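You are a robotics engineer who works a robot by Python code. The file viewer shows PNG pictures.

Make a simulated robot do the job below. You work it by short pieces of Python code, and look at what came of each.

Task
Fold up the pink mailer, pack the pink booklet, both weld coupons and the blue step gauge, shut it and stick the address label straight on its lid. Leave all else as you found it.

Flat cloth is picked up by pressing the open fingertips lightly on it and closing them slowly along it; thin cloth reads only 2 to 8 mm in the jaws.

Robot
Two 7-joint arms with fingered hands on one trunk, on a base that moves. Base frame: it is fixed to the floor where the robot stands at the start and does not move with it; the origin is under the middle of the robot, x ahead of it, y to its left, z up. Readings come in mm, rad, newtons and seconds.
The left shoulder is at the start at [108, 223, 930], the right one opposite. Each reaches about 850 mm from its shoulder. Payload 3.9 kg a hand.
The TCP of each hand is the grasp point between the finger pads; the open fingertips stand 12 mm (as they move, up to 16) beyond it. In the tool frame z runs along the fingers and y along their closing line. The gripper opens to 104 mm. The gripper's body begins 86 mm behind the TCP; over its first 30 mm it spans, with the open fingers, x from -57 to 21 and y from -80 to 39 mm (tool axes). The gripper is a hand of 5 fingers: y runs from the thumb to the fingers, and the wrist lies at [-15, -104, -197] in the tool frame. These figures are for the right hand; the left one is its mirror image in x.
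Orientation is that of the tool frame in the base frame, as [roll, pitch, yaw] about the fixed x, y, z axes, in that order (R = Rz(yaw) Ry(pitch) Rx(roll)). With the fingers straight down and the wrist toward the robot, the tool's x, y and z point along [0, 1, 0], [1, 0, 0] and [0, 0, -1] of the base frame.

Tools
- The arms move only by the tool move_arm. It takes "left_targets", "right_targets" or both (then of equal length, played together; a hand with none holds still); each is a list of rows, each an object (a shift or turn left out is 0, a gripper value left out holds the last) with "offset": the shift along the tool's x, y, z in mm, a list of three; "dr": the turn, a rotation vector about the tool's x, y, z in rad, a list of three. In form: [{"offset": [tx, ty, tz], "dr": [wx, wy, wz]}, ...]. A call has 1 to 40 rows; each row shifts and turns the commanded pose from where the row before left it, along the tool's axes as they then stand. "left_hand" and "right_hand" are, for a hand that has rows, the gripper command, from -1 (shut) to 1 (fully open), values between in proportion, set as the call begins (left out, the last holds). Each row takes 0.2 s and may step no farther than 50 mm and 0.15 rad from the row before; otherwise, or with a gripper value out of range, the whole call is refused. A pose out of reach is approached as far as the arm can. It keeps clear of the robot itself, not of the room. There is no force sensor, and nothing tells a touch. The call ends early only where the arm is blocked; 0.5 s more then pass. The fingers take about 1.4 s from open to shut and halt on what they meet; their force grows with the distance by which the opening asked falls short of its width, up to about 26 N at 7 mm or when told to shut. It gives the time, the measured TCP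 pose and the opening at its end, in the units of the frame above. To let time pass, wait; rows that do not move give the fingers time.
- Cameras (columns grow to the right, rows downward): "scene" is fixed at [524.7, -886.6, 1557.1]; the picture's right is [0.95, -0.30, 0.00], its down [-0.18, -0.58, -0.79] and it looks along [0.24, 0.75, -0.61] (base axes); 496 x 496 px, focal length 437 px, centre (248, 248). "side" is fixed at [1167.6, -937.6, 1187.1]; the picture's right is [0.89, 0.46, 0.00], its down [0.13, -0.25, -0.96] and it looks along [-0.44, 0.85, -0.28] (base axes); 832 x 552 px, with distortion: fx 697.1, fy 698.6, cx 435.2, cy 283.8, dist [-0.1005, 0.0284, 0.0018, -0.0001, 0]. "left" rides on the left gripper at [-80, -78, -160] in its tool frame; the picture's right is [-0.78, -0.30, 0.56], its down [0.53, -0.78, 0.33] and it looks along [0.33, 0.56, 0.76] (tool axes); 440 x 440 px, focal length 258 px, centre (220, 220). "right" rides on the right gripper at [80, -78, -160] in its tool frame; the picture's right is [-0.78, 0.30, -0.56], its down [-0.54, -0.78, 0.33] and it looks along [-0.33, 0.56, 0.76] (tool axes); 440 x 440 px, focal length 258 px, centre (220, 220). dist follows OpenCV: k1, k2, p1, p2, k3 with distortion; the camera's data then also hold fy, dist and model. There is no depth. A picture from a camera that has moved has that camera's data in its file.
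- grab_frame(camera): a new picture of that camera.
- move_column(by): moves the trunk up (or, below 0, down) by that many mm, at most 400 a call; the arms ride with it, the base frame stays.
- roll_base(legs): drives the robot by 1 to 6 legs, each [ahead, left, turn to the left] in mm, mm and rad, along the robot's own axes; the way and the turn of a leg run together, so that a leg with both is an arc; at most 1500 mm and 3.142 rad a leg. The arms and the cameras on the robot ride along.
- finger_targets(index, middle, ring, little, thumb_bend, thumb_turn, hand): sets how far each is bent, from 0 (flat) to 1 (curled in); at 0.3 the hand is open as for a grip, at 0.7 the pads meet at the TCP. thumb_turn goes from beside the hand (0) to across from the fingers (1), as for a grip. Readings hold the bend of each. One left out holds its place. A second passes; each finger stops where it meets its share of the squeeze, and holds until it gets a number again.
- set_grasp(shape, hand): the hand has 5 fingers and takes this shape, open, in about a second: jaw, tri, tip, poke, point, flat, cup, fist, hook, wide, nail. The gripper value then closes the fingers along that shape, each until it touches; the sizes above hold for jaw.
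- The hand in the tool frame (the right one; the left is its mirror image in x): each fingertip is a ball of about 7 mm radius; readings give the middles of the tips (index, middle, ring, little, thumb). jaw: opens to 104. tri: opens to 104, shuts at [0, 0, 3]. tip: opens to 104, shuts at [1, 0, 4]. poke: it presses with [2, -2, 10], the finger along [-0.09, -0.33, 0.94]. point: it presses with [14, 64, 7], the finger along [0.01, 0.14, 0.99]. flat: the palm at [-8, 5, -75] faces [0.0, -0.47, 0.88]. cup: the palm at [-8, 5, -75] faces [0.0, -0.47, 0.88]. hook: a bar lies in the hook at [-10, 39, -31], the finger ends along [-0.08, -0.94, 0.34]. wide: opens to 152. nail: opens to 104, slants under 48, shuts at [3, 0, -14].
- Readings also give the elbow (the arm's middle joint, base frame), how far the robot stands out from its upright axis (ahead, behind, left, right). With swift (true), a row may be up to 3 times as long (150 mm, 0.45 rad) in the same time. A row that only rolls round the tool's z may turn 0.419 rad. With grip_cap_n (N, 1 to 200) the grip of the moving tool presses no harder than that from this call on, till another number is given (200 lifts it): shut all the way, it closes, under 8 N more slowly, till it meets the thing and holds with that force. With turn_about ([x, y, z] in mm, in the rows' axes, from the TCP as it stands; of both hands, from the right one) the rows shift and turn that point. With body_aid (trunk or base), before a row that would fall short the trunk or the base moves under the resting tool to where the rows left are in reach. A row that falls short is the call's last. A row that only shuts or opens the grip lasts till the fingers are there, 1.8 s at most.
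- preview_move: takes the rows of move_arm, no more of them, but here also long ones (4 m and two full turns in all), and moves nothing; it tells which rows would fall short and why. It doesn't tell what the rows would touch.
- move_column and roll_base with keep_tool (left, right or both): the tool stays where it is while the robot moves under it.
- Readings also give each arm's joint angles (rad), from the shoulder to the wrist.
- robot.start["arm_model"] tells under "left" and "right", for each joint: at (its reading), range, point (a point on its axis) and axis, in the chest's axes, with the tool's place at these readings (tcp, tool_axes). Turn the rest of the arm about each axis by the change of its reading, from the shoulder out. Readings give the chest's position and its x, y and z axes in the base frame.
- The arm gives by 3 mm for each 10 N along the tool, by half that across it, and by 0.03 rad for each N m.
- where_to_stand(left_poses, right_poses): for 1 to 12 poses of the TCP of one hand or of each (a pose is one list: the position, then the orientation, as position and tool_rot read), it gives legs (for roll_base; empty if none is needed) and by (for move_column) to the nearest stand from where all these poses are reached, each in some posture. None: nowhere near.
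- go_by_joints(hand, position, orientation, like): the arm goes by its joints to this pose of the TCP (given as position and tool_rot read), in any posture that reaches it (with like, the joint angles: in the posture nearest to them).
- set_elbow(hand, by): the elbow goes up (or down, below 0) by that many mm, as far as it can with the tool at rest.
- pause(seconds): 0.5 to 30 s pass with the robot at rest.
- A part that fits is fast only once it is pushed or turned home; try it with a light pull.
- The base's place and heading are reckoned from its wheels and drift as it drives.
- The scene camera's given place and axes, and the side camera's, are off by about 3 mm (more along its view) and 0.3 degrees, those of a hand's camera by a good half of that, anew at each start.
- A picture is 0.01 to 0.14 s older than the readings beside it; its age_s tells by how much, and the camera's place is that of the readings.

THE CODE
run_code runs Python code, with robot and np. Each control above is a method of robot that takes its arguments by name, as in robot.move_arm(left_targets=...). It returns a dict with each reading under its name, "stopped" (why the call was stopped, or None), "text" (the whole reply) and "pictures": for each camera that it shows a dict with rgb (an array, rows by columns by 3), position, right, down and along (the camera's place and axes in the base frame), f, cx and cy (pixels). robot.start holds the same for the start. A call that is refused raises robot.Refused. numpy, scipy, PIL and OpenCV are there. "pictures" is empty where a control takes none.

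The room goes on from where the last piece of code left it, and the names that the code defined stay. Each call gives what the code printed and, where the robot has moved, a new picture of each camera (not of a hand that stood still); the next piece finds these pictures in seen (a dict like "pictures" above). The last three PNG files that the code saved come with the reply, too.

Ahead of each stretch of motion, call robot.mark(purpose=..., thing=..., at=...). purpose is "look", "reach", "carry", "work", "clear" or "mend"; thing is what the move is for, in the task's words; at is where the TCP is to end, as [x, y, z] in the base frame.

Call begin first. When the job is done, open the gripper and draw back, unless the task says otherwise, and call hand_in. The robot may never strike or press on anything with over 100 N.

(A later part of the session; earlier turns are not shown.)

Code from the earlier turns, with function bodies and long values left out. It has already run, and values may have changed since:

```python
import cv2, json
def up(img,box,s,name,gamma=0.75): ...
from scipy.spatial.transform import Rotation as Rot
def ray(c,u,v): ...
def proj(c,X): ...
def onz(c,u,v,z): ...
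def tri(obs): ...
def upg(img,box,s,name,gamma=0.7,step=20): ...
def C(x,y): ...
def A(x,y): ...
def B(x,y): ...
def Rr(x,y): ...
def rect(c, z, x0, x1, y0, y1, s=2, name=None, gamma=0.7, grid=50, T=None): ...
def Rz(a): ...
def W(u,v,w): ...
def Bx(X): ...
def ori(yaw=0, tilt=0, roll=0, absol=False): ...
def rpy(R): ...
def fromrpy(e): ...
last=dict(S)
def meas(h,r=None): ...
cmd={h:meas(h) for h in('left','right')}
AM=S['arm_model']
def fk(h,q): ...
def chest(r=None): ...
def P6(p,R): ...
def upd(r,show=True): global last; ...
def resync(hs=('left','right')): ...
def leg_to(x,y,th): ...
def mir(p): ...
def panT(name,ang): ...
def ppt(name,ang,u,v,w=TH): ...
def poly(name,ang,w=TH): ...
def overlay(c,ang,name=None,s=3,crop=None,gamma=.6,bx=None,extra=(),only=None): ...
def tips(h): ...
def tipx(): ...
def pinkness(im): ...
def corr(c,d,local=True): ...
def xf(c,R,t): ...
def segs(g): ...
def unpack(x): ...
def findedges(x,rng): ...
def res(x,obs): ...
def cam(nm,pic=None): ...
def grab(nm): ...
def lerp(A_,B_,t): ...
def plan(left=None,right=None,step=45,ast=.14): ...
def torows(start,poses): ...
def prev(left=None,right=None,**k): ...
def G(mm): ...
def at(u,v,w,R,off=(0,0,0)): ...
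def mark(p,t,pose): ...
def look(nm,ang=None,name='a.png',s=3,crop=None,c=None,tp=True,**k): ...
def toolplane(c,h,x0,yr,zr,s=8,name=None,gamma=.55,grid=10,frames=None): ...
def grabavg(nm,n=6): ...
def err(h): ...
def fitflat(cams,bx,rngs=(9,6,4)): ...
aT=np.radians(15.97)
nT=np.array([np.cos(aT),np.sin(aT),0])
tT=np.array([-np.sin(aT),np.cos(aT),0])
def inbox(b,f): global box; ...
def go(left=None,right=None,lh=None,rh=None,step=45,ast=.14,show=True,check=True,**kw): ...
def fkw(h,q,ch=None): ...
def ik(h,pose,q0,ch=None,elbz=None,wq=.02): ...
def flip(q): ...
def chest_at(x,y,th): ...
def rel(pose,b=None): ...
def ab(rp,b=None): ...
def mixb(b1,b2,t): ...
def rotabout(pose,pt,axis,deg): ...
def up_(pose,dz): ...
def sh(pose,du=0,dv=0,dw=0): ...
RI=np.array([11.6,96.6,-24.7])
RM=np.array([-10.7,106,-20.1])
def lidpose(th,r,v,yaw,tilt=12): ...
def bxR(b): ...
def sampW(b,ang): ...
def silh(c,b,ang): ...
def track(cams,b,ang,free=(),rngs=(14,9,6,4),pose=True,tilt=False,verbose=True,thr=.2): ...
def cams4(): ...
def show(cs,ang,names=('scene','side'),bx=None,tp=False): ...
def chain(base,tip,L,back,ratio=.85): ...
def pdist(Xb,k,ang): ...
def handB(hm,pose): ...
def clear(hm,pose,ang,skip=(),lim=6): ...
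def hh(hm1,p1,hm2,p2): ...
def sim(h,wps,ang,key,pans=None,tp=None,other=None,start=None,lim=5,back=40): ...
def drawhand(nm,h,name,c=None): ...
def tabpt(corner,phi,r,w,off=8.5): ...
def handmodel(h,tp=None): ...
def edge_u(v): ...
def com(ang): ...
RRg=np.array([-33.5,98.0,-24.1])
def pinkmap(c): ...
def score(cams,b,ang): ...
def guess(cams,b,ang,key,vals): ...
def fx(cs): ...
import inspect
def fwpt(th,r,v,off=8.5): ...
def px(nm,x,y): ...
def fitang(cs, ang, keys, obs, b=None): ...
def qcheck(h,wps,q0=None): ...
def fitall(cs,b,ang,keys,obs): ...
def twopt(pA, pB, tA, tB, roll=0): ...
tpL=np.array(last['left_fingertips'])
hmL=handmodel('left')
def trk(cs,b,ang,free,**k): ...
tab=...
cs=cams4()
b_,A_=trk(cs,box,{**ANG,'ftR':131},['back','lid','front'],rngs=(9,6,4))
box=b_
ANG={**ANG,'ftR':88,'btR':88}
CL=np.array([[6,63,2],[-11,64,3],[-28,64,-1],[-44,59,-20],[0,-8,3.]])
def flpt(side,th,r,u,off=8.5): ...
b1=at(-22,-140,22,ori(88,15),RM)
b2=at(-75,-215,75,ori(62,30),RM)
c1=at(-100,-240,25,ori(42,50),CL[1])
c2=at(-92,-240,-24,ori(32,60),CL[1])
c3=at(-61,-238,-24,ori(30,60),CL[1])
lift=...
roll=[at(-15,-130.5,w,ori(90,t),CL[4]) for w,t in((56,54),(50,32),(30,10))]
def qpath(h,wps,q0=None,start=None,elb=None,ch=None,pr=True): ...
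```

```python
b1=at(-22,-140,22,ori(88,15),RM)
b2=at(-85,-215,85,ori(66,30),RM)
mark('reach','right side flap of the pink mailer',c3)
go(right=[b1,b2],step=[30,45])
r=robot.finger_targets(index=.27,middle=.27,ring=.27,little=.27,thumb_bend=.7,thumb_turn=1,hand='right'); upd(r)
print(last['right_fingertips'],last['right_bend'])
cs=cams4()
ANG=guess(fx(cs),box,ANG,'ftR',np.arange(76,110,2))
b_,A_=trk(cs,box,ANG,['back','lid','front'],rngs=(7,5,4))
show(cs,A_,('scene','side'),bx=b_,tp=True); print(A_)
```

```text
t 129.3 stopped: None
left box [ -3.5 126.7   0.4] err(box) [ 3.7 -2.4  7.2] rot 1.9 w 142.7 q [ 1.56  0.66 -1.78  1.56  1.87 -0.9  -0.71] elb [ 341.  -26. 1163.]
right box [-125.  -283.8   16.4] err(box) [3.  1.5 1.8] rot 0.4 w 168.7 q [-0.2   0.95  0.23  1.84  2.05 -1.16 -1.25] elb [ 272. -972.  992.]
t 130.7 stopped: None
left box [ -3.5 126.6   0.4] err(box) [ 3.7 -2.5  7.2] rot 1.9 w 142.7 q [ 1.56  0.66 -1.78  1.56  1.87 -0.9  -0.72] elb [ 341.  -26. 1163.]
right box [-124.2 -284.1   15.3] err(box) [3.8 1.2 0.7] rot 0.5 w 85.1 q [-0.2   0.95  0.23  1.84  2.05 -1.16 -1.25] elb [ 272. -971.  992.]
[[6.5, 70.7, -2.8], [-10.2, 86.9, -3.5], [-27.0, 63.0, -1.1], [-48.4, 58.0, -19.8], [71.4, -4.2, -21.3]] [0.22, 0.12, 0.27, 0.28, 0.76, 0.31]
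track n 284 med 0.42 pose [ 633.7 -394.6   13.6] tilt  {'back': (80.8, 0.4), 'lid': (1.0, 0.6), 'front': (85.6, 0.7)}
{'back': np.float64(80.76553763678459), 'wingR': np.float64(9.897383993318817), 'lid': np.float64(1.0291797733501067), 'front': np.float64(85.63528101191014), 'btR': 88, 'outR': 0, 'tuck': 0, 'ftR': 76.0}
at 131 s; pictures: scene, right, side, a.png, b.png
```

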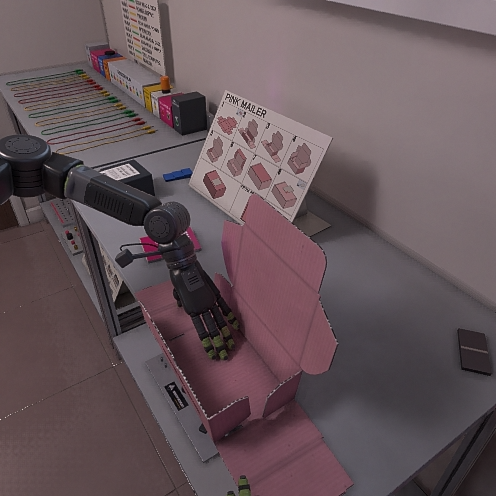

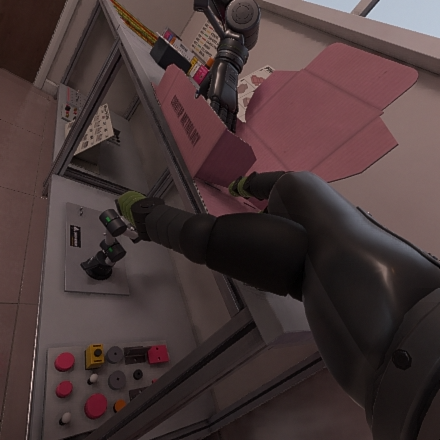

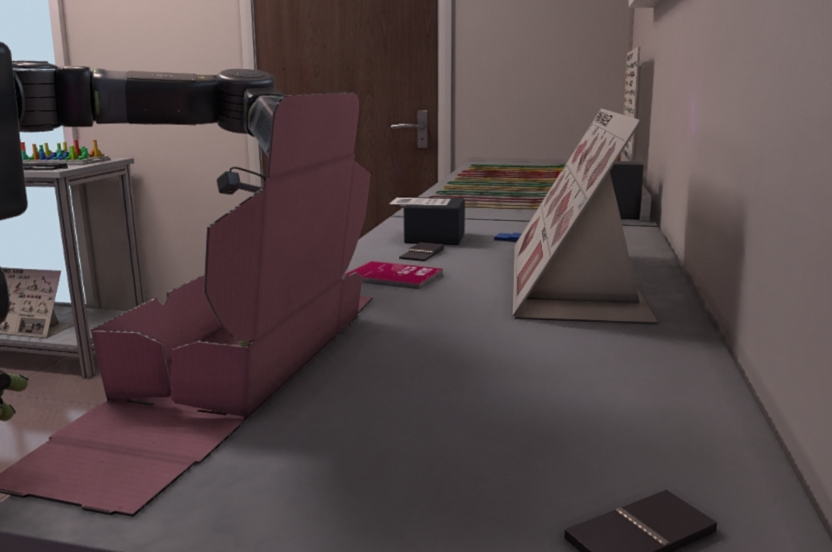

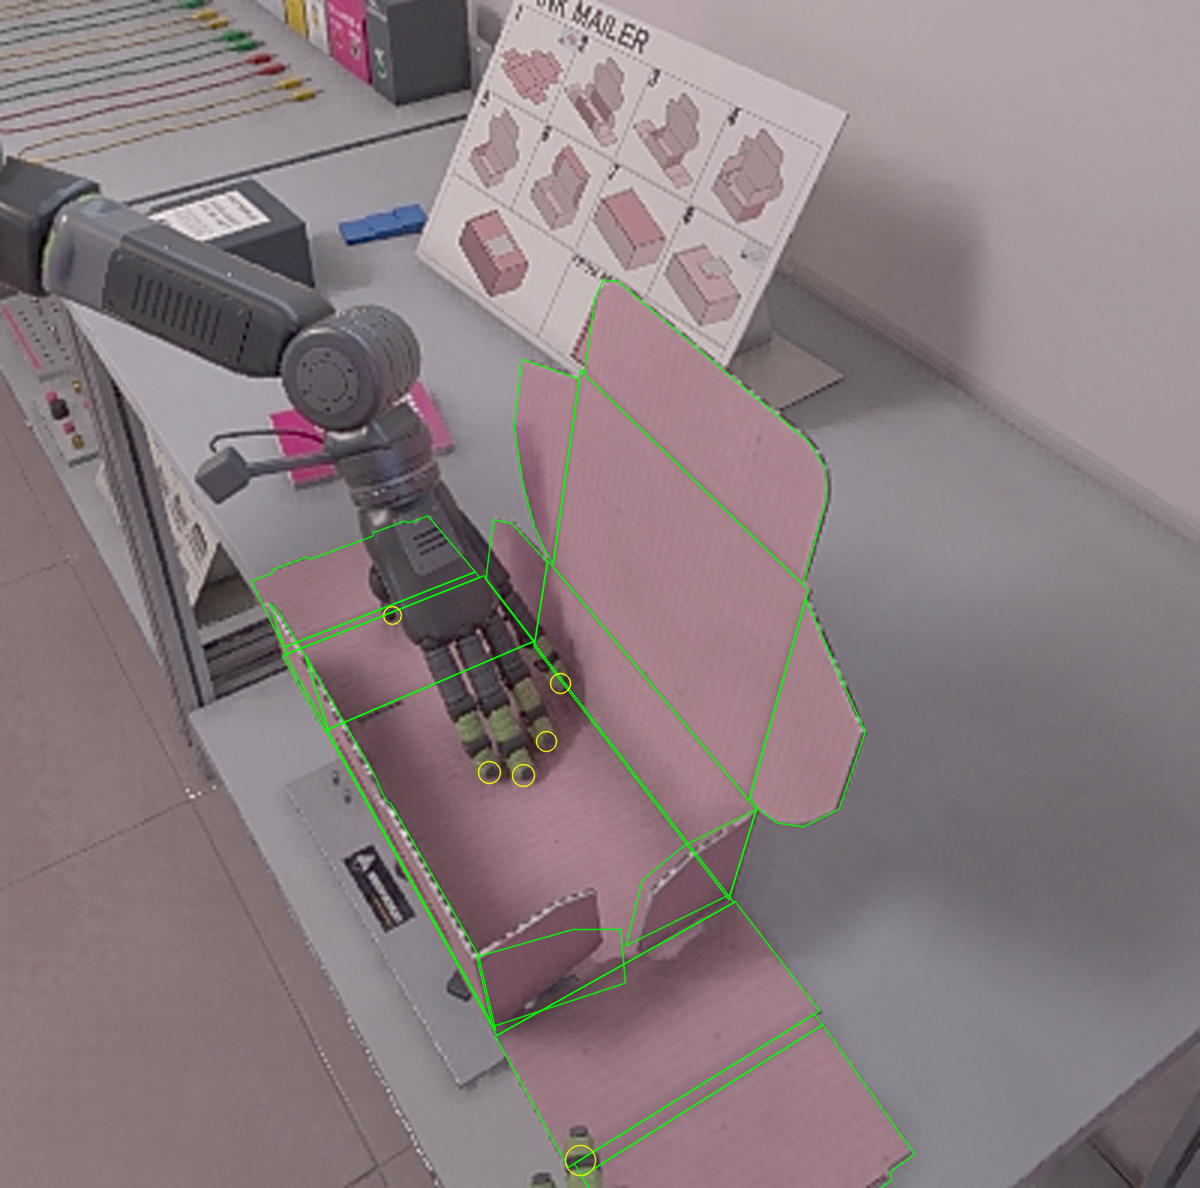

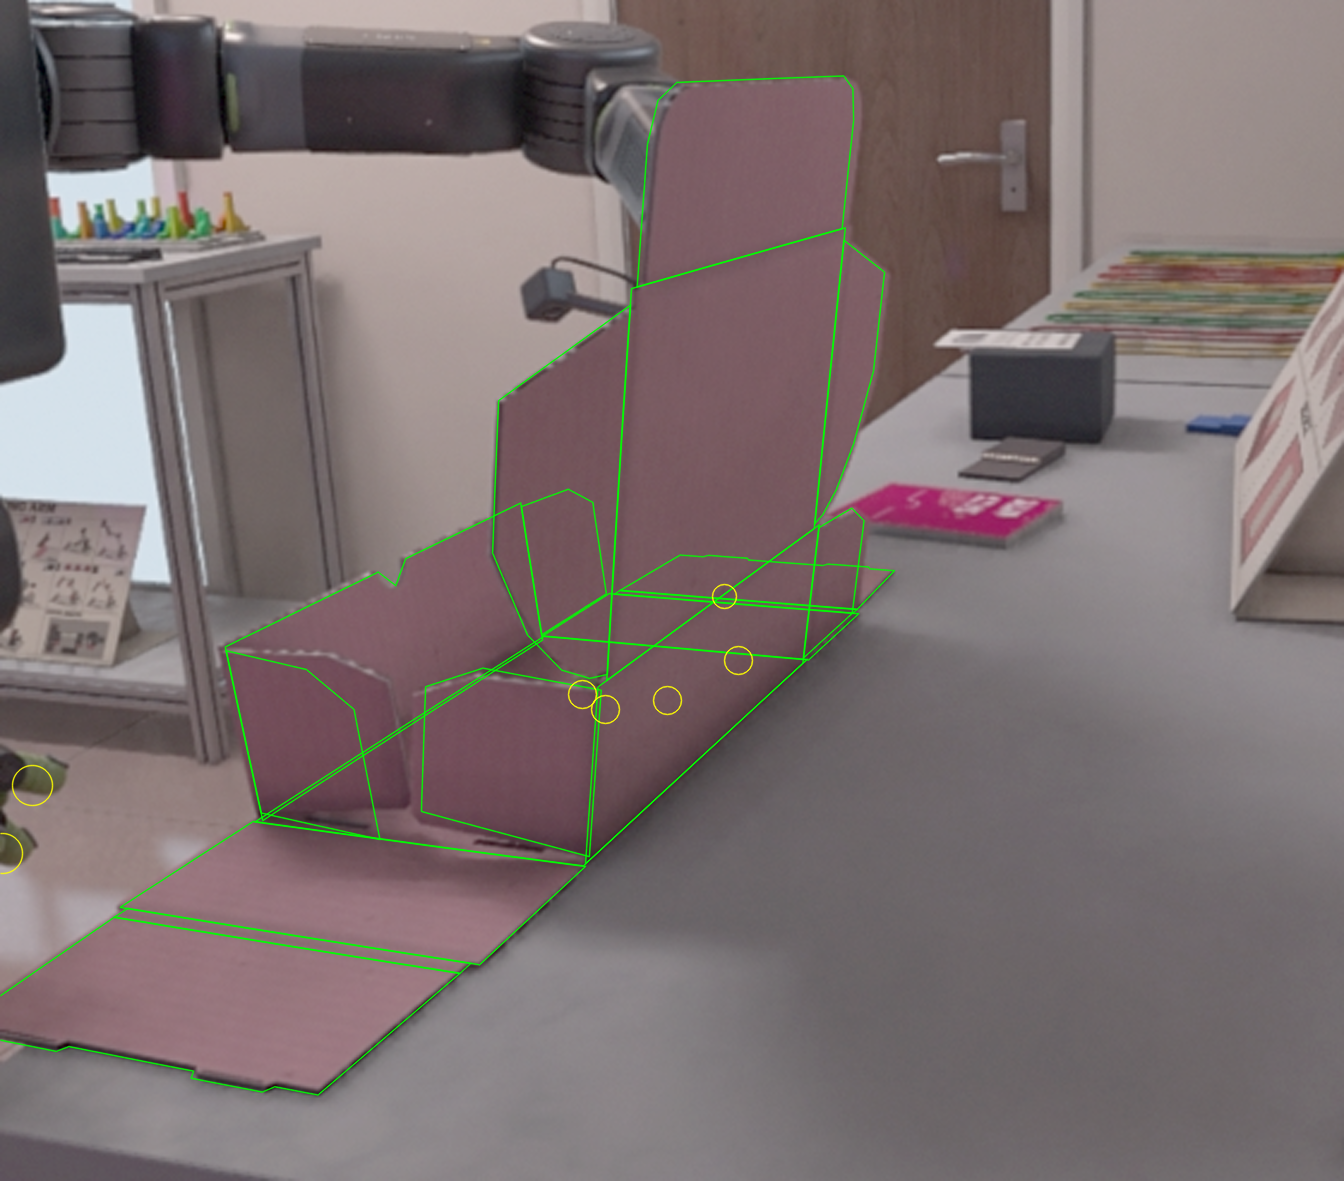

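```python
box=b_
ANG=fitang(cs,{**A_,'ftR':95,'btR':84},['ftR','btR'],[('scene',595,891,'ftR',-136,-191.5),('scene',603,945,'ftR',-80.5,-191.5),('side',389,679,'ftR',-136,-191.5),('side',409,806,'ftR',-80.5,-191.5),('scene',653,891,'btR',136,-191.5),('scene',640,950,'btR',80.5,-191.5),('side',415,694,'btR',136,-191.5),('side',414,819,'btR',80.5,-191.5)])
def peek():
    r=robot.preview_move(right_targets=[{'offset':[0,0,0]}]); return r
r=peek(); print([k for k in r if k!='pictures']); print(r['text'])
import re,ast as _ast
def tipsnow(h):
    t=robot.preview_move(**{h+'_targets':[{'offset':[0,0,0]}]})['text']; X=np.array(_ast.literal_eval(t.split('(base frame): ')[1].split('\n')[0])); return (X-cmd[h][0])@cmd[h][1]
print(tipsnow('right').round(0))
```

```text
{'ftR': np.float64(95.9), 'btR': np.float64(82.8)} [ 0.8 -0.1  0.1  0.   1.8  3.   3.6  2.9 -1.  -0.3 -2.2  1.8 -0.2 -0.4
 -1.4 -0. ]
['stopped', 'text', 'every row is in reach', 'right fingertips at the last pose, as now bent (base frame)']
every row is in reach
right fingertips at the last pose, as now bent (base frame): [[583.0, -639.0, 934.0], [603.0, -628.0, 943.0], [616.0, -650.0, 929.0], [633.0, -668.0, 942.0], [507.0, -701.0, 912.0]]
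[[  6.  75.  -3.]
 [-12.  92.  -4.]
 [-29.  68.  -1.]
 [-49.  62. -20.]
 [ 69.  -1. -21.]]
at 131 s; pictures: scene, side
```

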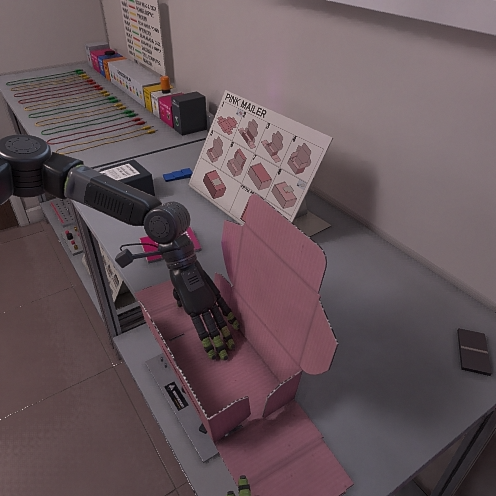

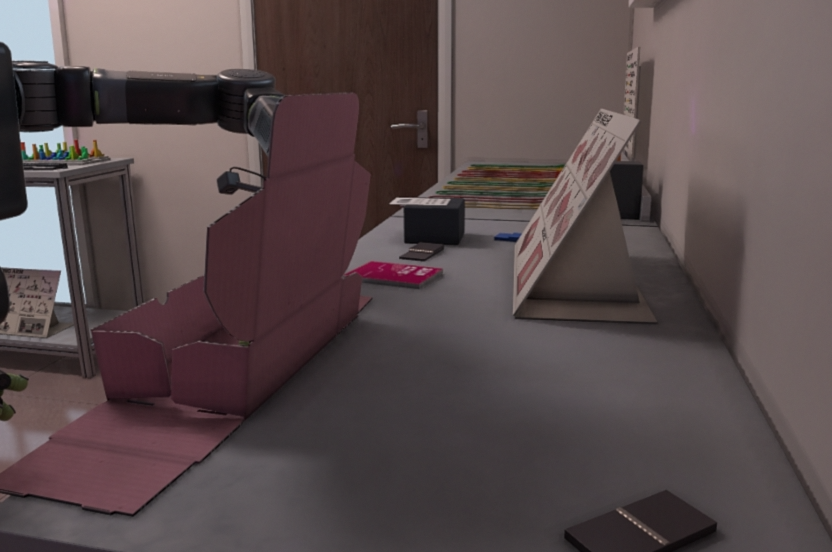

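```python
c1=at(-108,-240,28,ori(46,50),CL[1])
c2=at(-100,-240,-27,ori(32,62),CL[1])
go(right=[c1,c2],step=20,ast=.11)
print(last['right_fingertips'],last['right_bend'])
print(Bx(tips('right')).round(1))
```

```text
t 131.7 stopped: stopped in row 3 (right hand): the arm was blocked; the commanded pose is now the measured one
left box [-3.600e+00  1.259e+02 -1.000e-01] err(box) [ 3.3 -2.9  6.7] rot 2.0 w 144.9 q [ 1.56  0.66 -1.78  1.56  1.87 -0.9  -0.71] elb [ 346.  -28. 1162.]
right box [-125.9 -279.8   10.1] err(box) [  7.6 -31.8  92.2] rot 40.6 w 83.0 q [-0.28  0.87  0.3   1.88  2.05 -1.1  -1.29] elb [ 247. -960.  971.]
time_s: 131.7
left_position: [600.6, -273.1, 879.4]
left_tool_rot: [-3.02, -0.008, 0.343]
left_width: 144.9
left_shape: fingers
left_bend: [0.02, 0.0, 0.0, 0.07, 0.32, 1.0]
left_fingertips: [[-11.2, 94.4, -23.0], [18.1, 110.3, -25.0], [31.2, 96.7, -23.0], [63.0, 69.7, -30.3], [9.0, -63.0, -2.1]]
left_joint angles: [1.555, 0.658, -1.777, 1.559, 1.871, -0.904, -0.714]
left_elbow: [345.6, -28.1, 1161.7]
right_position: [577.0, -696.2, 889.6]
right_tool_rot: [2.542, 0.019, 2.895]
right_width: 83.0
right_shape: fingers
right_bend: [0.27, 0.24, 0.27, 0.29, 0.76, 0.28]
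right_fingertips: [[6.0, 63.0, 
Traceback (most recent call last):
  File "code73", line 3, in <module>
    go(right=[c1,c2],step=20,ast=.11)
    ~~^^^^^^^^^^^^^^^^^^^^^^^^^^^^^^^
  File "code21", line 17, in go
    print(r['text'][:600]); resync(list(pl)); raise RuntimeError('stopped/short: '+str(r['stopped']))
                                              ^^^^^^^^^^^^^^^^^^^^^^^^^^^^^^^^^^^^^^^^^^^^^^^^^^^^^^^
RuntimeError: stopped/short: stopped in row 3 (right hand): the arm was blocked; the commanded pose is now the measured one
at 132 s; pictures: scene, right, side
```

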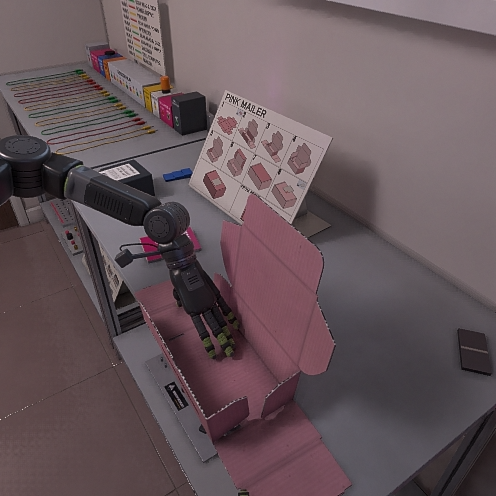

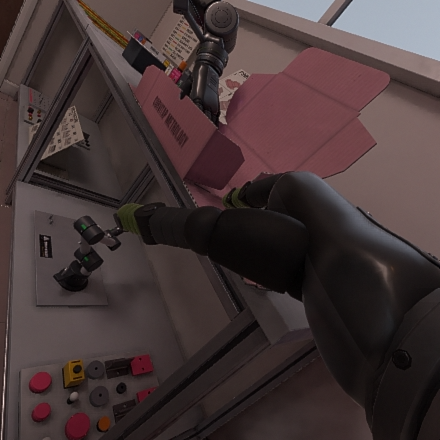

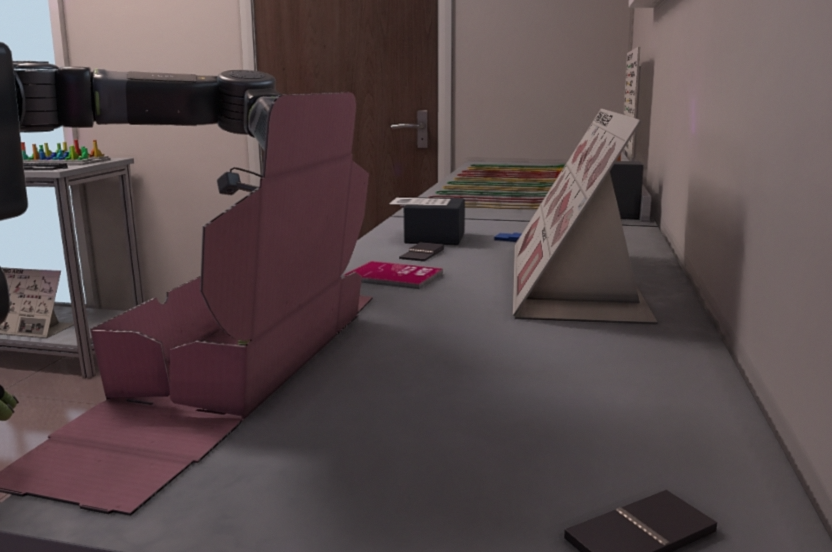

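```python
print(last['text'][500:])
from PIL import Image
cs=cams4()
def save(c,name,s=2.6,crop=None,pts=()):
    im=Image.fromarray(c['rgb']); 
    if crop: im=im.crop(crop)
    im=im.resize((int(im.width*s),int(im.height*s)),Image.LANCZOS); a=np.array(im)
    for P_ in pts:
        q=proj(c,np.array(P_,float)[None])[0]-(crop[:2] if crop else 0); cv2.circle(a,(int((q[0]+.5)*s),int((q[1]+.5)*s)),6,(255,255,0),1)
    Image.fromarray(a).save(name)
save(cs['left'],'a.png',pts=[last['right_elbow']]); save(cs['right'],'b.png')
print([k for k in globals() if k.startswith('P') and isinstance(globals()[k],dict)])
```

```text
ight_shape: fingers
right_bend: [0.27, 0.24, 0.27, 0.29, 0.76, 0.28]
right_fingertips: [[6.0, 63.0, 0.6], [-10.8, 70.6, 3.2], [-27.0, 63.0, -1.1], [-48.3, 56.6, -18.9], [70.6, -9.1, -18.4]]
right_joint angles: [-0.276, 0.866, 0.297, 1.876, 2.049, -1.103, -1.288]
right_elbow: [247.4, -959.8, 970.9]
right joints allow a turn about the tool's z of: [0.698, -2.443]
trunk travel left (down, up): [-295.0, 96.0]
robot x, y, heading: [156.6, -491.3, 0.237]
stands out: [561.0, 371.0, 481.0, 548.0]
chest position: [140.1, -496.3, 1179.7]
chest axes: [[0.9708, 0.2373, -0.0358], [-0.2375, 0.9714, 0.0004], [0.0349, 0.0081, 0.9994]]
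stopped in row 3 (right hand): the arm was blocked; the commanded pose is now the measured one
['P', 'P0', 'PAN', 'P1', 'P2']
at 132 s; pictures: a.png, b.png
```

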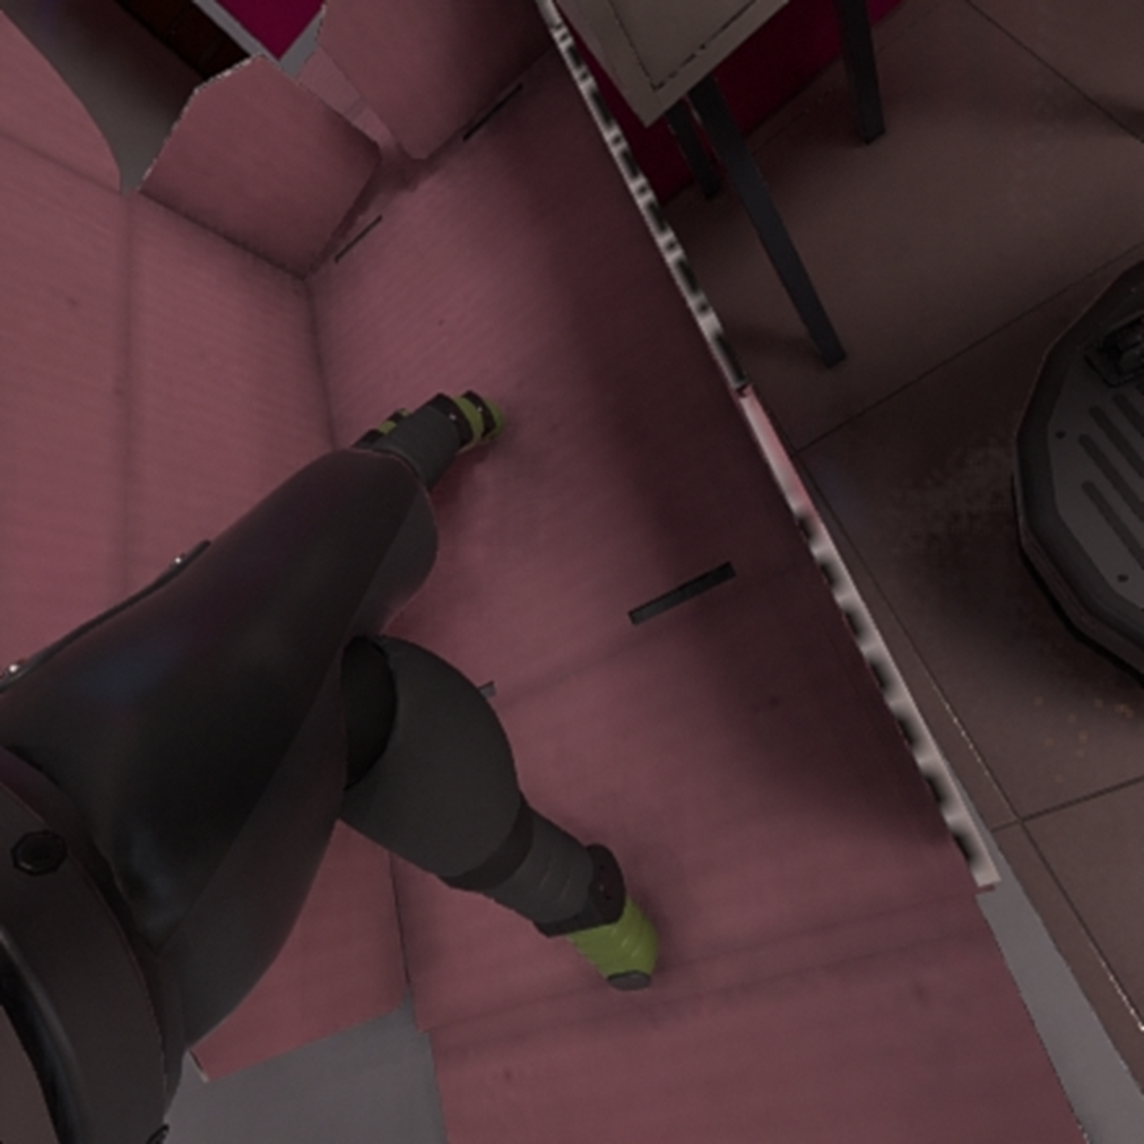

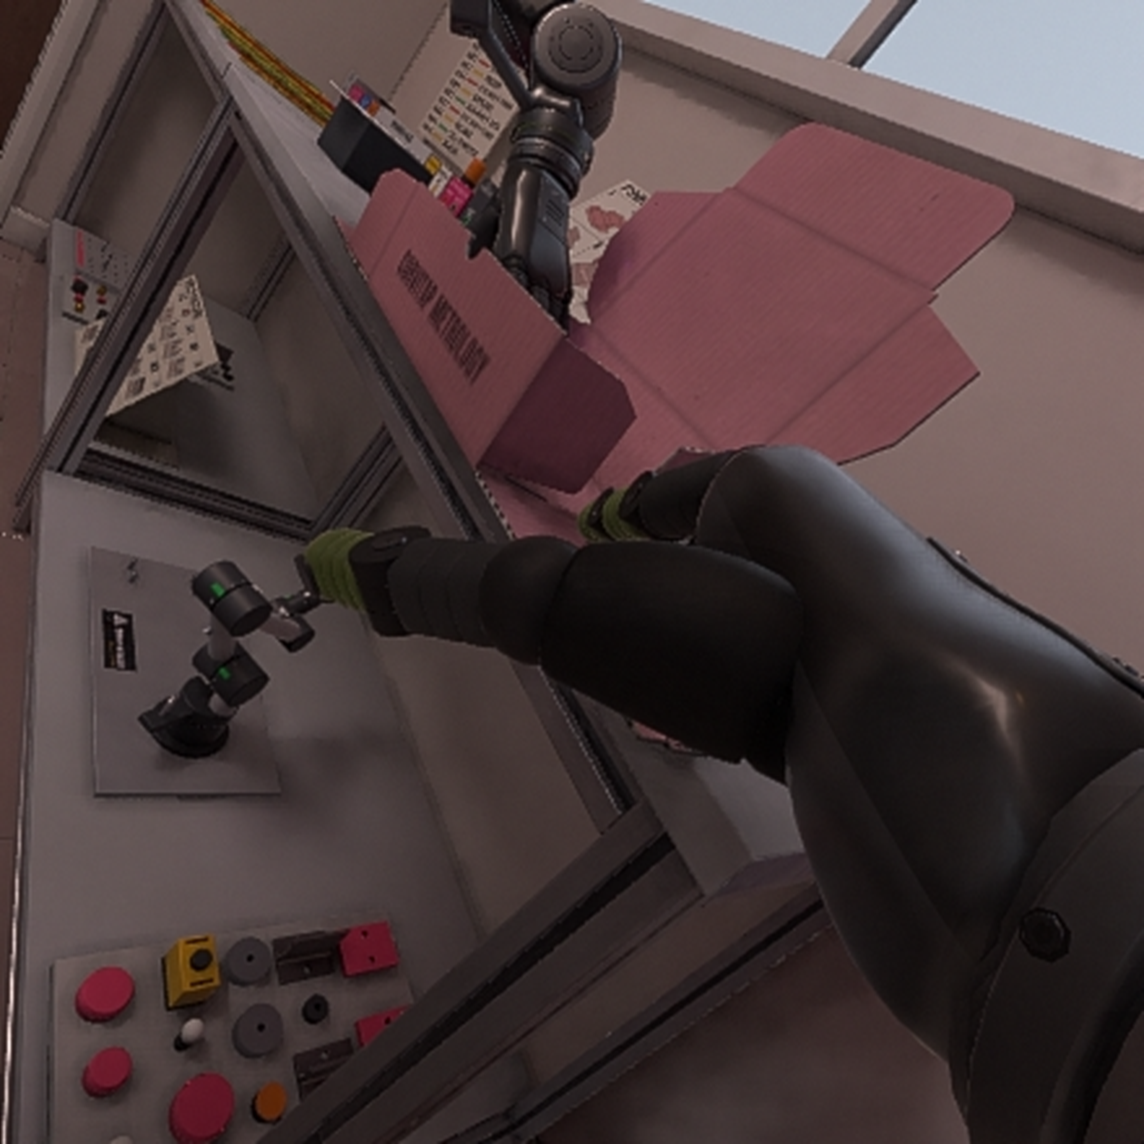

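```python
c=cs['left']
for nm,(x,y) in {'foot1':(835,362),'foot2':(875,138),'foot3':(712,195),'wallfoot':(670,198)}.items():
    X=onz(c,px('left',x,y),0); print(nm,np.round(X),'n,t',round(X@nT),round(X@tT))
for z in (500,600,700,800,900,950):
    X=onz(c,px('left',648,122),z); print('corner at z',z,np.round(X),'n,t',round(X@nT),round(X@tT))
cands={}
for k,v in list(globals().items()):
    if isinstance(v,dict):
        if 'rgb' in v and 'position' in v: cands[k]=v
        else:
            for kk,vv in v.items():
                if isinstance(vv,dict) and 'rgb' in vv and 'position' in vv: cands[k+'.'+str(kk)]=vv
                elif isinstance(vv,dict):
                    for k3,v3 in vv.items():
                        if isinstance(v3,dict) and 'rgb' in v3: cands[k+'.'+str(kk)+'.'+k3]=v3
for k,v in cands.items():
    X=np.array([[200,-1000,900.]]); d=(X[0]-v['position'])@v['along']
    print(k,np.round(v['position']),np.round(v['along'],2),round(d),proj(v,X).round(0) if d>0 else '')
```

```text
Traceback (most recent call last):
  File "code75", line 3, in <module>
    X=onz(c,px('left',x,y),0); print(nm,np.round(X),'n,t',round(X@nT),round(X@tT))
TypeError: onz() missing 1 required positional argument: 'z'
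at 132 s; pictures: none, as the robot has not moved
```

```python
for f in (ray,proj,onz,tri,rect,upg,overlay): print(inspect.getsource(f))
for nm,(x,y) in {'foot1':(835,362),'foot2':(875,138),'foot3':(712,195),'wallfoot':(670,198)}.items():
    X=onz(c,*px('left',x,y),0); print(nm,np.round(X),'n,t',round(X@nT),round(X@tT))
for z in (500,600,700,800,900,950):
    X=onz(c,*px('left',648,122),z); print('corner at z',z,np.round(X),'n,t',round(X@nT),round(X@tT))
cands={}
for k,v in list(globals().items()):
    if isinstance(v,dict):
        if 'rgb' in v and 'position' in v: cands[k]=v
        else:
            for kk,vv in v.items():
                if isinstance(vv,dict) and 'rgb' in vv and 'position' in vv: cands[k+'.'+str(kk)]=vv
                elif isinstance(vv,dict):
                    for k3,v3 in vv.items():
                        if isinstance(v3,dict) and 'rgb' in v3: cands[k+'.'+str(kk)+'.'+k3]=v3
for k,v in cands.items():
    X=np.array([[200,-1000,900.]]); d=(X[0]-v['position'])@v['along']
    print(k,np.round(v['position']),np.round(v['along'],2),round(d),proj(v,X).round(0) if d>0 else '')
```

```text
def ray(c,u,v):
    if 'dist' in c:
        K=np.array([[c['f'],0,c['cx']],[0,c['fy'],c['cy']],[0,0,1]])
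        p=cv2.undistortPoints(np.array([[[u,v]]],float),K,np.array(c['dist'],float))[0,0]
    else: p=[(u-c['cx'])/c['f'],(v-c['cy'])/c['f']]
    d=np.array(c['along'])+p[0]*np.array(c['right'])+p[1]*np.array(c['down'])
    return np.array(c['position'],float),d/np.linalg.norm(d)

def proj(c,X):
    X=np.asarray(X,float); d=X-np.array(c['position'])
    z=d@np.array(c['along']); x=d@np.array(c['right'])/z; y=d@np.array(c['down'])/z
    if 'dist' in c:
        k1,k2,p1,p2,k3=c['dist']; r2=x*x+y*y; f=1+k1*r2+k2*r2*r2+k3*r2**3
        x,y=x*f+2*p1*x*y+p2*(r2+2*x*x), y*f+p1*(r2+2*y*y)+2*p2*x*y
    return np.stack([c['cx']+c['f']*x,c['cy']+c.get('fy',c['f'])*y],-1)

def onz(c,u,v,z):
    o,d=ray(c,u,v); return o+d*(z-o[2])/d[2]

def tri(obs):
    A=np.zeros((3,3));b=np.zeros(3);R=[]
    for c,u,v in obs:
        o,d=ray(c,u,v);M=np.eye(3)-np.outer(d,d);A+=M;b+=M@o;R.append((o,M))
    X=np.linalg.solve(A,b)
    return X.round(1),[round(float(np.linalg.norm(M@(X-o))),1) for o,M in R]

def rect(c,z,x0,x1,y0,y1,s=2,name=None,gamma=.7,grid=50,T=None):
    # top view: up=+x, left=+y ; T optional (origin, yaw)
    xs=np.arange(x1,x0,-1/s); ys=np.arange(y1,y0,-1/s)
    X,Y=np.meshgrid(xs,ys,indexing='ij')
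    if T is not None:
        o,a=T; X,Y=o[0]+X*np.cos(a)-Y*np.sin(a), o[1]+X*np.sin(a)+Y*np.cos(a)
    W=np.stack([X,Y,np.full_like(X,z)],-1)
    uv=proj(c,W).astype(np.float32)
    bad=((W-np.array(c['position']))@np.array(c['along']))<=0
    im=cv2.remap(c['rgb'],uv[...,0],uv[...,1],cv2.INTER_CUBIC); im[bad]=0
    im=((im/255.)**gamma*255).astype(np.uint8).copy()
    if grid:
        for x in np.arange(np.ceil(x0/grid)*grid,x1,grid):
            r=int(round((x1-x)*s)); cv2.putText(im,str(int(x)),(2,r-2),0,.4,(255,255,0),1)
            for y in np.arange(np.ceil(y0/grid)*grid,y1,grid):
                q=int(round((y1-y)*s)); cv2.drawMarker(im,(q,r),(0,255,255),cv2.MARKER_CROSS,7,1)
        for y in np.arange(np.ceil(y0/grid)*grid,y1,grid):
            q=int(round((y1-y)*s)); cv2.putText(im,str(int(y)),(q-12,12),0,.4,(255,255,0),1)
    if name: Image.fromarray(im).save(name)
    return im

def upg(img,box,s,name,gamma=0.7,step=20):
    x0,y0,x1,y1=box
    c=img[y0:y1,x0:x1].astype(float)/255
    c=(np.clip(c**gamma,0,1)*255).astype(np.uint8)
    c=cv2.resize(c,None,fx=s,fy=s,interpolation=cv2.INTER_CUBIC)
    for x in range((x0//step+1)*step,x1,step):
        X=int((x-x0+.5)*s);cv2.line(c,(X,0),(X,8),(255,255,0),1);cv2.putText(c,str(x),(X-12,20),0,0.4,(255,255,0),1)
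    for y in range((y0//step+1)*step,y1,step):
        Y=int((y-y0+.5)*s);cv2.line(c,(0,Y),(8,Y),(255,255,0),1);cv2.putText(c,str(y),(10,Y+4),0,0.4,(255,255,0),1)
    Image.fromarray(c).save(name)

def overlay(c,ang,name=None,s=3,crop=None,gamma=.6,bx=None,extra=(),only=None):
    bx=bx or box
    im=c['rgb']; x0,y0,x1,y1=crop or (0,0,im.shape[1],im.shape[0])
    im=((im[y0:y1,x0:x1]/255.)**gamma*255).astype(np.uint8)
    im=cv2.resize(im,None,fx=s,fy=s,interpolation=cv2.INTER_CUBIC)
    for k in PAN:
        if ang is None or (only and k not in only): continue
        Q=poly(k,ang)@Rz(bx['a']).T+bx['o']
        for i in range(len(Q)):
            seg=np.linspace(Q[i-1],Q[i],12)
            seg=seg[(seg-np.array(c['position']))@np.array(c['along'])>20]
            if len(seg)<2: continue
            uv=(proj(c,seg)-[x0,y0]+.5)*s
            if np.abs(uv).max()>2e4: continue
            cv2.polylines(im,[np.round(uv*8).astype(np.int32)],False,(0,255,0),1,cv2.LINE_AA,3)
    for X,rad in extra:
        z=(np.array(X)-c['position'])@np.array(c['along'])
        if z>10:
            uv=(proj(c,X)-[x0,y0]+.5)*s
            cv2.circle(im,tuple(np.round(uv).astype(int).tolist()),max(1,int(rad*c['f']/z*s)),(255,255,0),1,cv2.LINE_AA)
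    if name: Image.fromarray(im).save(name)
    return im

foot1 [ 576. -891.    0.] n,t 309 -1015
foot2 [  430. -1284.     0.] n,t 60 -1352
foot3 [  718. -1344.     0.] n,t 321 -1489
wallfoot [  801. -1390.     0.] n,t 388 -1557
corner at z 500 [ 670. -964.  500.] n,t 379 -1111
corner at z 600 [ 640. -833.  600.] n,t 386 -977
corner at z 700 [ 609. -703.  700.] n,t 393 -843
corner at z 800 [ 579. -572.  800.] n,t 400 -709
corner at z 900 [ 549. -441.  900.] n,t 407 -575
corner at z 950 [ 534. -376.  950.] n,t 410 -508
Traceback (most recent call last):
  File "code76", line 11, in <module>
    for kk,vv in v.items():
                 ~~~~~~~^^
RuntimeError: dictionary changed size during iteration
at 132 s; pictures: none, as the robot has not moved
```

```python
def allpics():
    out={}
    for k,v in list(globals().items()):
        if isinstance(v,dict) and not k.startswith('_') and k!='cands':
            if 'rgb' in v and 'position' in v: out[k]=v; continue
            for kk,vv in list(v.items()):
                if isinstance(vv,dict) and 'rgb' in vv and 'position' in vv: out[k+'.'+str(kk)]=vv
                elif isinstance(vv,dict):
                    for k3,v3 in list(vv.items()):
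                        if isinstance(v3,dict) and 'rgb' in v3: out[k+'.'+str(kk)+'.'+k3]=v3
    return out
cands=allpics(); seenp=set()
for k,v in cands.items():
    key=tuple(np.round(np.array(v['position'])/10))
    if key in seenp: continue
    seenp.add(key)
    X=np.array([[200,-1000,900.]]); d=(X[0]-v['position'])@np.array(v['along'])
    print(k,np.round(v['position']),np.round(v['along'],2),round(d),proj(v,X).round(0) if d>0 else '')
q=np.array(last['right_joint angles']); print(np.round(fkw('right',q)[2]))
```

```text
seen.scene [ 525. -887. 1557.] [ 0.24  0.75 -0.61] 240 [[-254. 1423.]]
seen.right [ 461. -825.  976.] [ 0.55  0.78 -0.31] -255 
seen.left [ 506. -248. 1049.] [ 0.47 -0.32 -0.82] 216 [[ 548. -671.]]
seen.side [1168. -938. 1187.] [-0.44  0.85 -0.28] 452 [[-1014.   565.]]
S.pictures.right [ 375.  -32. 1291.] [ 0.56 -0.33 -0.76] 524 [[456. 605.]]
S.pictures.left [ 413.  180. 1321.] [ 0.55  0.33 -0.76] -192 
v.c [ 504. -247. 1048.] [ 0.47 -0.32 -0.82] 219 [[ 541. -660.]]
v.P1.right [ 618. -387. 1292.] [ 0.59 -0.27 -0.76] 216 [[ 304. 1181.]]
v.P1.left [ 634. -172. 1321.] [ 0.51  0.4  -0.76] -228 
v.P2.left [ 685. -219. 1087.] [ 0.48 -0.43 -0.76] 249 [[ 696. -586.]]
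v.P2.right [ 480. -355. 1043.] [ 0.86 -0.24 -0.46] -23 
v.cr_ [ 661. -537. 1105.] [ 0.16 -0.3  -0.94] 258 [[ 31. 824.]]
v.cl_ [ 623. -313. 1064.] [ 0.4   0.44 -0.8 ] -340 
v.cc_ [ 526. -887. 1558.] [ 0.24  0.75 -0.61] 240 [[-262. 1422.]]
v.cs.right [ 461. -825.  977.] [ 0.55  0.78 -0.31] -255 
[[ 213. -637. 1178.]
 [ 230. -705. 1178.]
 [ 228. -782. 1117.]
 [ 246. -961.  974.]
 [ 344. -949.  973.]
 [ 540. -891.  995.]
 [ 553. -840.  978.]]
at 132 s; pictures: none, as the robot has not moved
```

```python
c=cs['left']
rect(c,0,-300,700,-1600,-500,1,'a.png',gamma=.5,grid=100,T=((0,0),aT))
def circle(h,pose,ch=None,flipd=None,q0=None):
    q=np.array(last[h+'_joint angles'] if q0 is None else q0); lo,hi=np.array(AM[h]['range']).T
    for z in (880,930,980,1030,1080,1130):
        for qq in (q,flip(q)):
            s,e,el=ik(h,pose,qq,ch=ch,elbz=z,wq=.002); m=np.minimum(s-lo,hi-s)
            print(z,s.round(2),'elb n,t,z',round(el@nT),round(el@tT),round(el[2]),'j%d %.2f e%.0f'%(m.argmin()+1,m.min(),e))
circle('right',c3); print(); circle('right',roll[0])
```

```text
880 [-0.36  0.27  0.27  1.71  2.27 -0.8  -1.94] elb n,t,z -78 -829 880 j5 0.59 e0
880 [-0.36  0.27  0.27  1.71 -0.87  0.8   1.2 ] elb n,t,z -78 -829 880 j2 0.67 e0
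930 [-0.4   0.57  0.    1.71  2.86 -0.62 -2.36] elb n,t,z -78 -914 920 j5 0.00 e0
930 [-0.4   0.64 -0.06  1.71 -0.12  0.6   0.66] elb n,t,z -73 -931 930 j1 0.75 e0
980 [-0.4   0.57  0.    1.71  2.86 -0.62 -2.36] elb n,t,z -78 -914 920 j5 0.00 e0
980 [-0.3   0.93 -0.42  1.71  0.56  0.68  0.13] elb n,t,z -32 -996 980 j4 0.80 e0
1030 [-0.4   0.57 -0.    1.71  2.86 -0.62 -2.36] elb n,t,z -78 -914 920 j5 0.00 e0
1030 [ 0.1   1.15 -1.05  1.71  1.04  0.91 -0.19] elb n,t,z 35 -1033 1030 j4 0.80 e0
1080 [-0.4   0.58 -0.    1.71  2.86 -0.62 -2.36] elb n,t,z -78 -915 920 j5 0.00 e0
1080 [ 1.01  1.12 -2.25  1.71  1.44  1.29 -0.33] elb n,t,z 138 -1033 1080 j3 0.32 e0
1130 [-0.4   0.58 -0.    1.71  2.86 -0.62 -2.36] elb n,t,z -78 -915 920 j5 0.00 e1
1130 [ 1.21  1.01 -2.57  1.71  1.57  1.45 -0.34] elb n,t,z 179 -1019 1093 j3 0.00 e0

880 [ 0.57  0.16  0.26  1.29  1.67 -1.85 -1.28] elb n,t,z 207 -804 912 j6 0.16 e0
880 [ 0.58  0.16  0.26  1.29 -1.47  1.85  1.86] elb n,t,z 208 -804 912 j6 0.15 e0
930 [ 0.56  0.44 -0.14  1.29  2.04 -1.56 -1.36] elb n,t,z 188 -883 930 j6 0.44 e0
930 [ 0.56  0.44 -0.14  1.28 -1.1   1.57  1.78] elb n,t,z 188 -883 930 j6 0.44 e0
980 [ 0.67  0.69 -0.59  1.29  2.44 -1.33 -1.55] elb n,t,z 187 -947 980 j5 0.42 e0
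980 [ 0.67  0.69 -0.59  1.28 -0.7   1.33  1.59] elb n,t,z 187 -947 980 j6 0.67 e0
1030 [ 0.87  0.83 -1.02  1.29  2.77 -1.22 -1.74] elb n,t,z 199 -978 1030 j5 0.09 e0
1030 [ 0.87  0.83 -1.02  1.28 -0.37  1.22  1.4 ] elb n,t,z 199 -978 1030 j6 0.78 e0
1080 [ 0.94  0.86 -1.14  1.29  2.86 -1.2  -1.8 ] elb n,t,z 203 -983 1044 j5 0.00 e0
1080 [ 1.14  0.89 -1.48  1.28 -0.05  1.18  1.19] elb n,t,z 216 -990 1080 j6 0.82 e0
1130 [ 0.94  0.86 -1.14  1.29  2.86 -1.2  -1.8 ] elb n,t,z 203 -983 1044 j5 0.00 e0
1130 [ 1.43  0.86 -1.96  1.28  0.29  1.21  0.98] elb n,t,z 240 -985 1130 j3 0.60 e0
at 132 s; pictures: a.png
```

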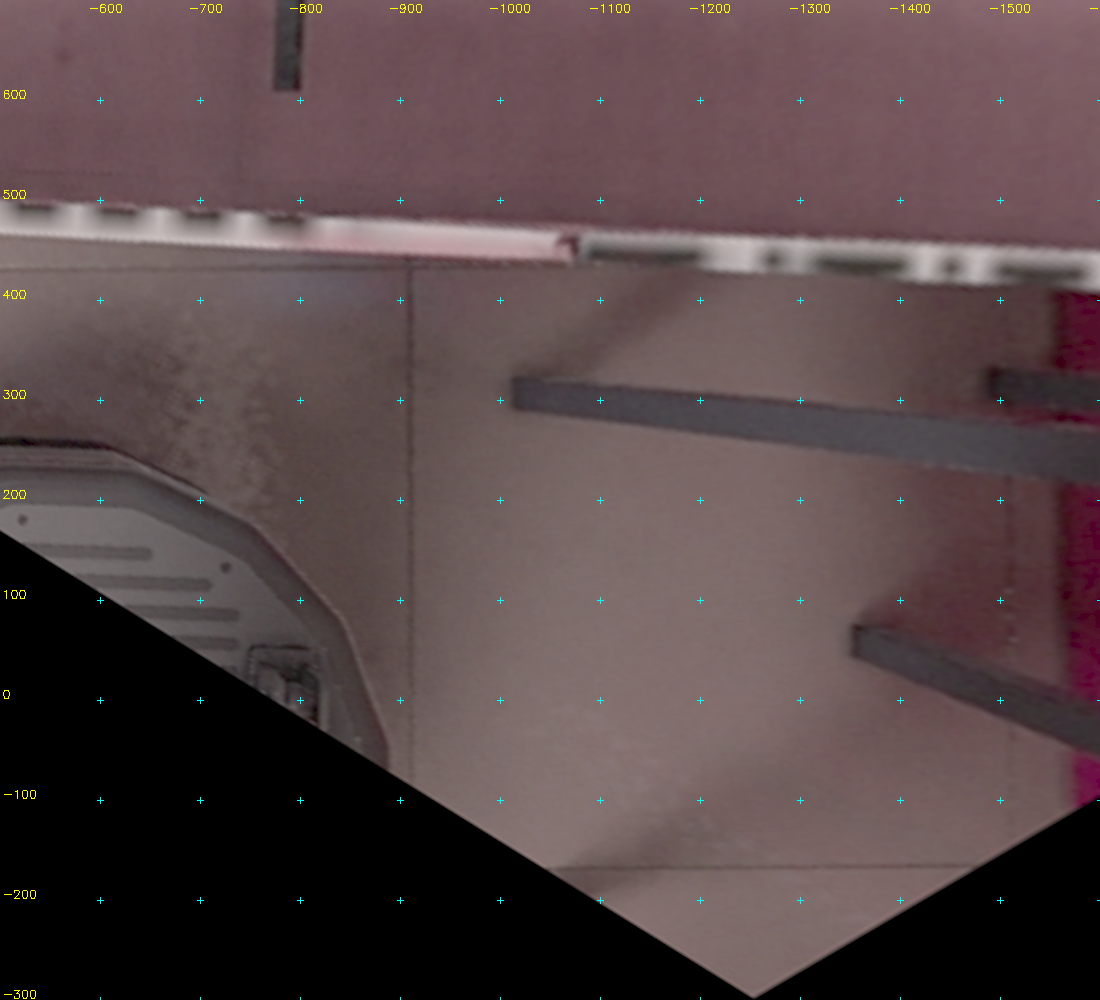

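```python
b_,A_=trk(cs,box,ANG,['back','lid','front'],rngs=(7,5,4)); box=b_; ANG=A_
def handcam(h,pose):
    s=-1 if h=='left' else 1; p,R=pose
    return {'position':p+R@[80*s,-78,-160],'right':R@[-.78,.30*s,-.56*s],'down':R@[-.54*s,-.78,.33],'along':R@[-.33*s,.56,.76],'f':258,'cx':220,'cy':220}
E=np.array([[246,-961,972],[170,-1040,900],[246,-1060,972],[150,-960,900.]])
hmL=handmodel('left')
for yaw,tilt,roll in((-110,30,0),(-115,25,0),(-120,20,0),(-110,20,-15),(-110,20,15),(-105,25,-20),(-120,30,0)):
    po=at(-55,20,115,ori(yaw,tilt,roll),tpL[1])
    print(yaw,tilt,roll,proj(handcam('left',po),E).round(0).tolist(),clear(hmL,po,ANG,lim=25)); 
```

```text
track n 282 med 0.4 pose [ 632.  -393.5   13.3] tilt  {'back': (81.4, 0.4), 'lid': (0.8, 0.7), 'front': (85.7, 0.7)}
-110 30 0 [[288.0, 39.0], [315.0, 47.0], [278.0, 45.0], [333.0, 37.0]] {'base': (21.8, 'thumb3'), 'outL': (5.1, 'thumb3'), 'table': (7.1, 'thumb3')}
-115 25 0 [[259.0, 36.0], [283.0, 44.0], [248.0, 42.0], [301.0, 34.0]] {'outL': (17.4, 'thumb3'), 'table': (19.4, 'thumb3')}
-120 20 0 [[230.0, 32.0], [253.0, 40.0], [219.0, 38.0], [270.0, 31.0]] {'wingL': (8.2, 'wrist')}
-110 20 -15 [[275.0, 29.0], [295.0, 44.0], [263.0, 30.0], [314.0, 41.0]] {}
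-110 20 15 [[250.0, -30.0], [281.0, -30.0], [240.0, -20.0], [299.0, -49.0]] {}
-105 25 -20 [[309.0, 50.0], [328.0, 67.0], [297.0, 50.0], [347.0, 66.0]] {'ftL': (23.0, 'thumb3'), 'outL': (22.9, 'thumb3'), 'table': (24.9, 'thumb3')}
-120 30 0 [[253.0, 69.0], [276.0, 77.0], [244.0, 75.0], [292.0, 68.0]] {'base': (13.6, 'thumb3'), 'outL': (5.1, 'thumb3'), 'wingL': (5.4, 'wrist'), 'table': (7.1, 'thumb3')}
at 132 s; pictures: none, as the robot has not moved
```

```python
hold_prev=meas('left')
k1=up_(meas('left'),35); k2=at(-50,20,125,ori(-110,25,-16),tpL[1])
sim('left',[k1,k2],ANG,None,start=up_(meas('left'),3),lim=8); qpath('left',[k1,k2])
robot.mark(purpose='look',thing='space by the right elbow',at=[round(float(a),1) for a in k2[0]])
go(left=[k1,k2],step=[30,45])
c=grab('left'); overlay(c,None,'a.png',2.6,None,gamma=.55,extra=[(np.array(last['right_elbow']),55)])
```

```text
0 None None None {'back': (6.5, 'little3')} 
1 None None None {} 
0 [ 1.6   0.67 -1.74  1.58  1.89 -0.96 -0.69] elb [ 340.  -25. 1175.] j3 0.82 e0
1 [ 1.52  0.6  -1.79  1.21  2.74 -1.36 -1.45] elb [ 355.  -40. 1152.] j5 0.12 e0
t 133.9 stopped: None
left box [-42.4 109.5  77. ] err(box) [ 2.8 -0.9  8.8] rot 2.1 w 141.3 q [ 1.36  0.62 -1.47  1.22  2.53 -1.43 -1.34] elb [ 345.  -36. 1114.]
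right box [-123.2 -281.8   10. ] err(box) [ 0.1  0.1 -0.1] rot 0.1 w 81.1 q [-0.28  0.87  0.3   1.87  2.05 -1.1  -1.29] elb [ 248. -958.  975.]
at 134 s; pictures: scene, left, side, a.png
```

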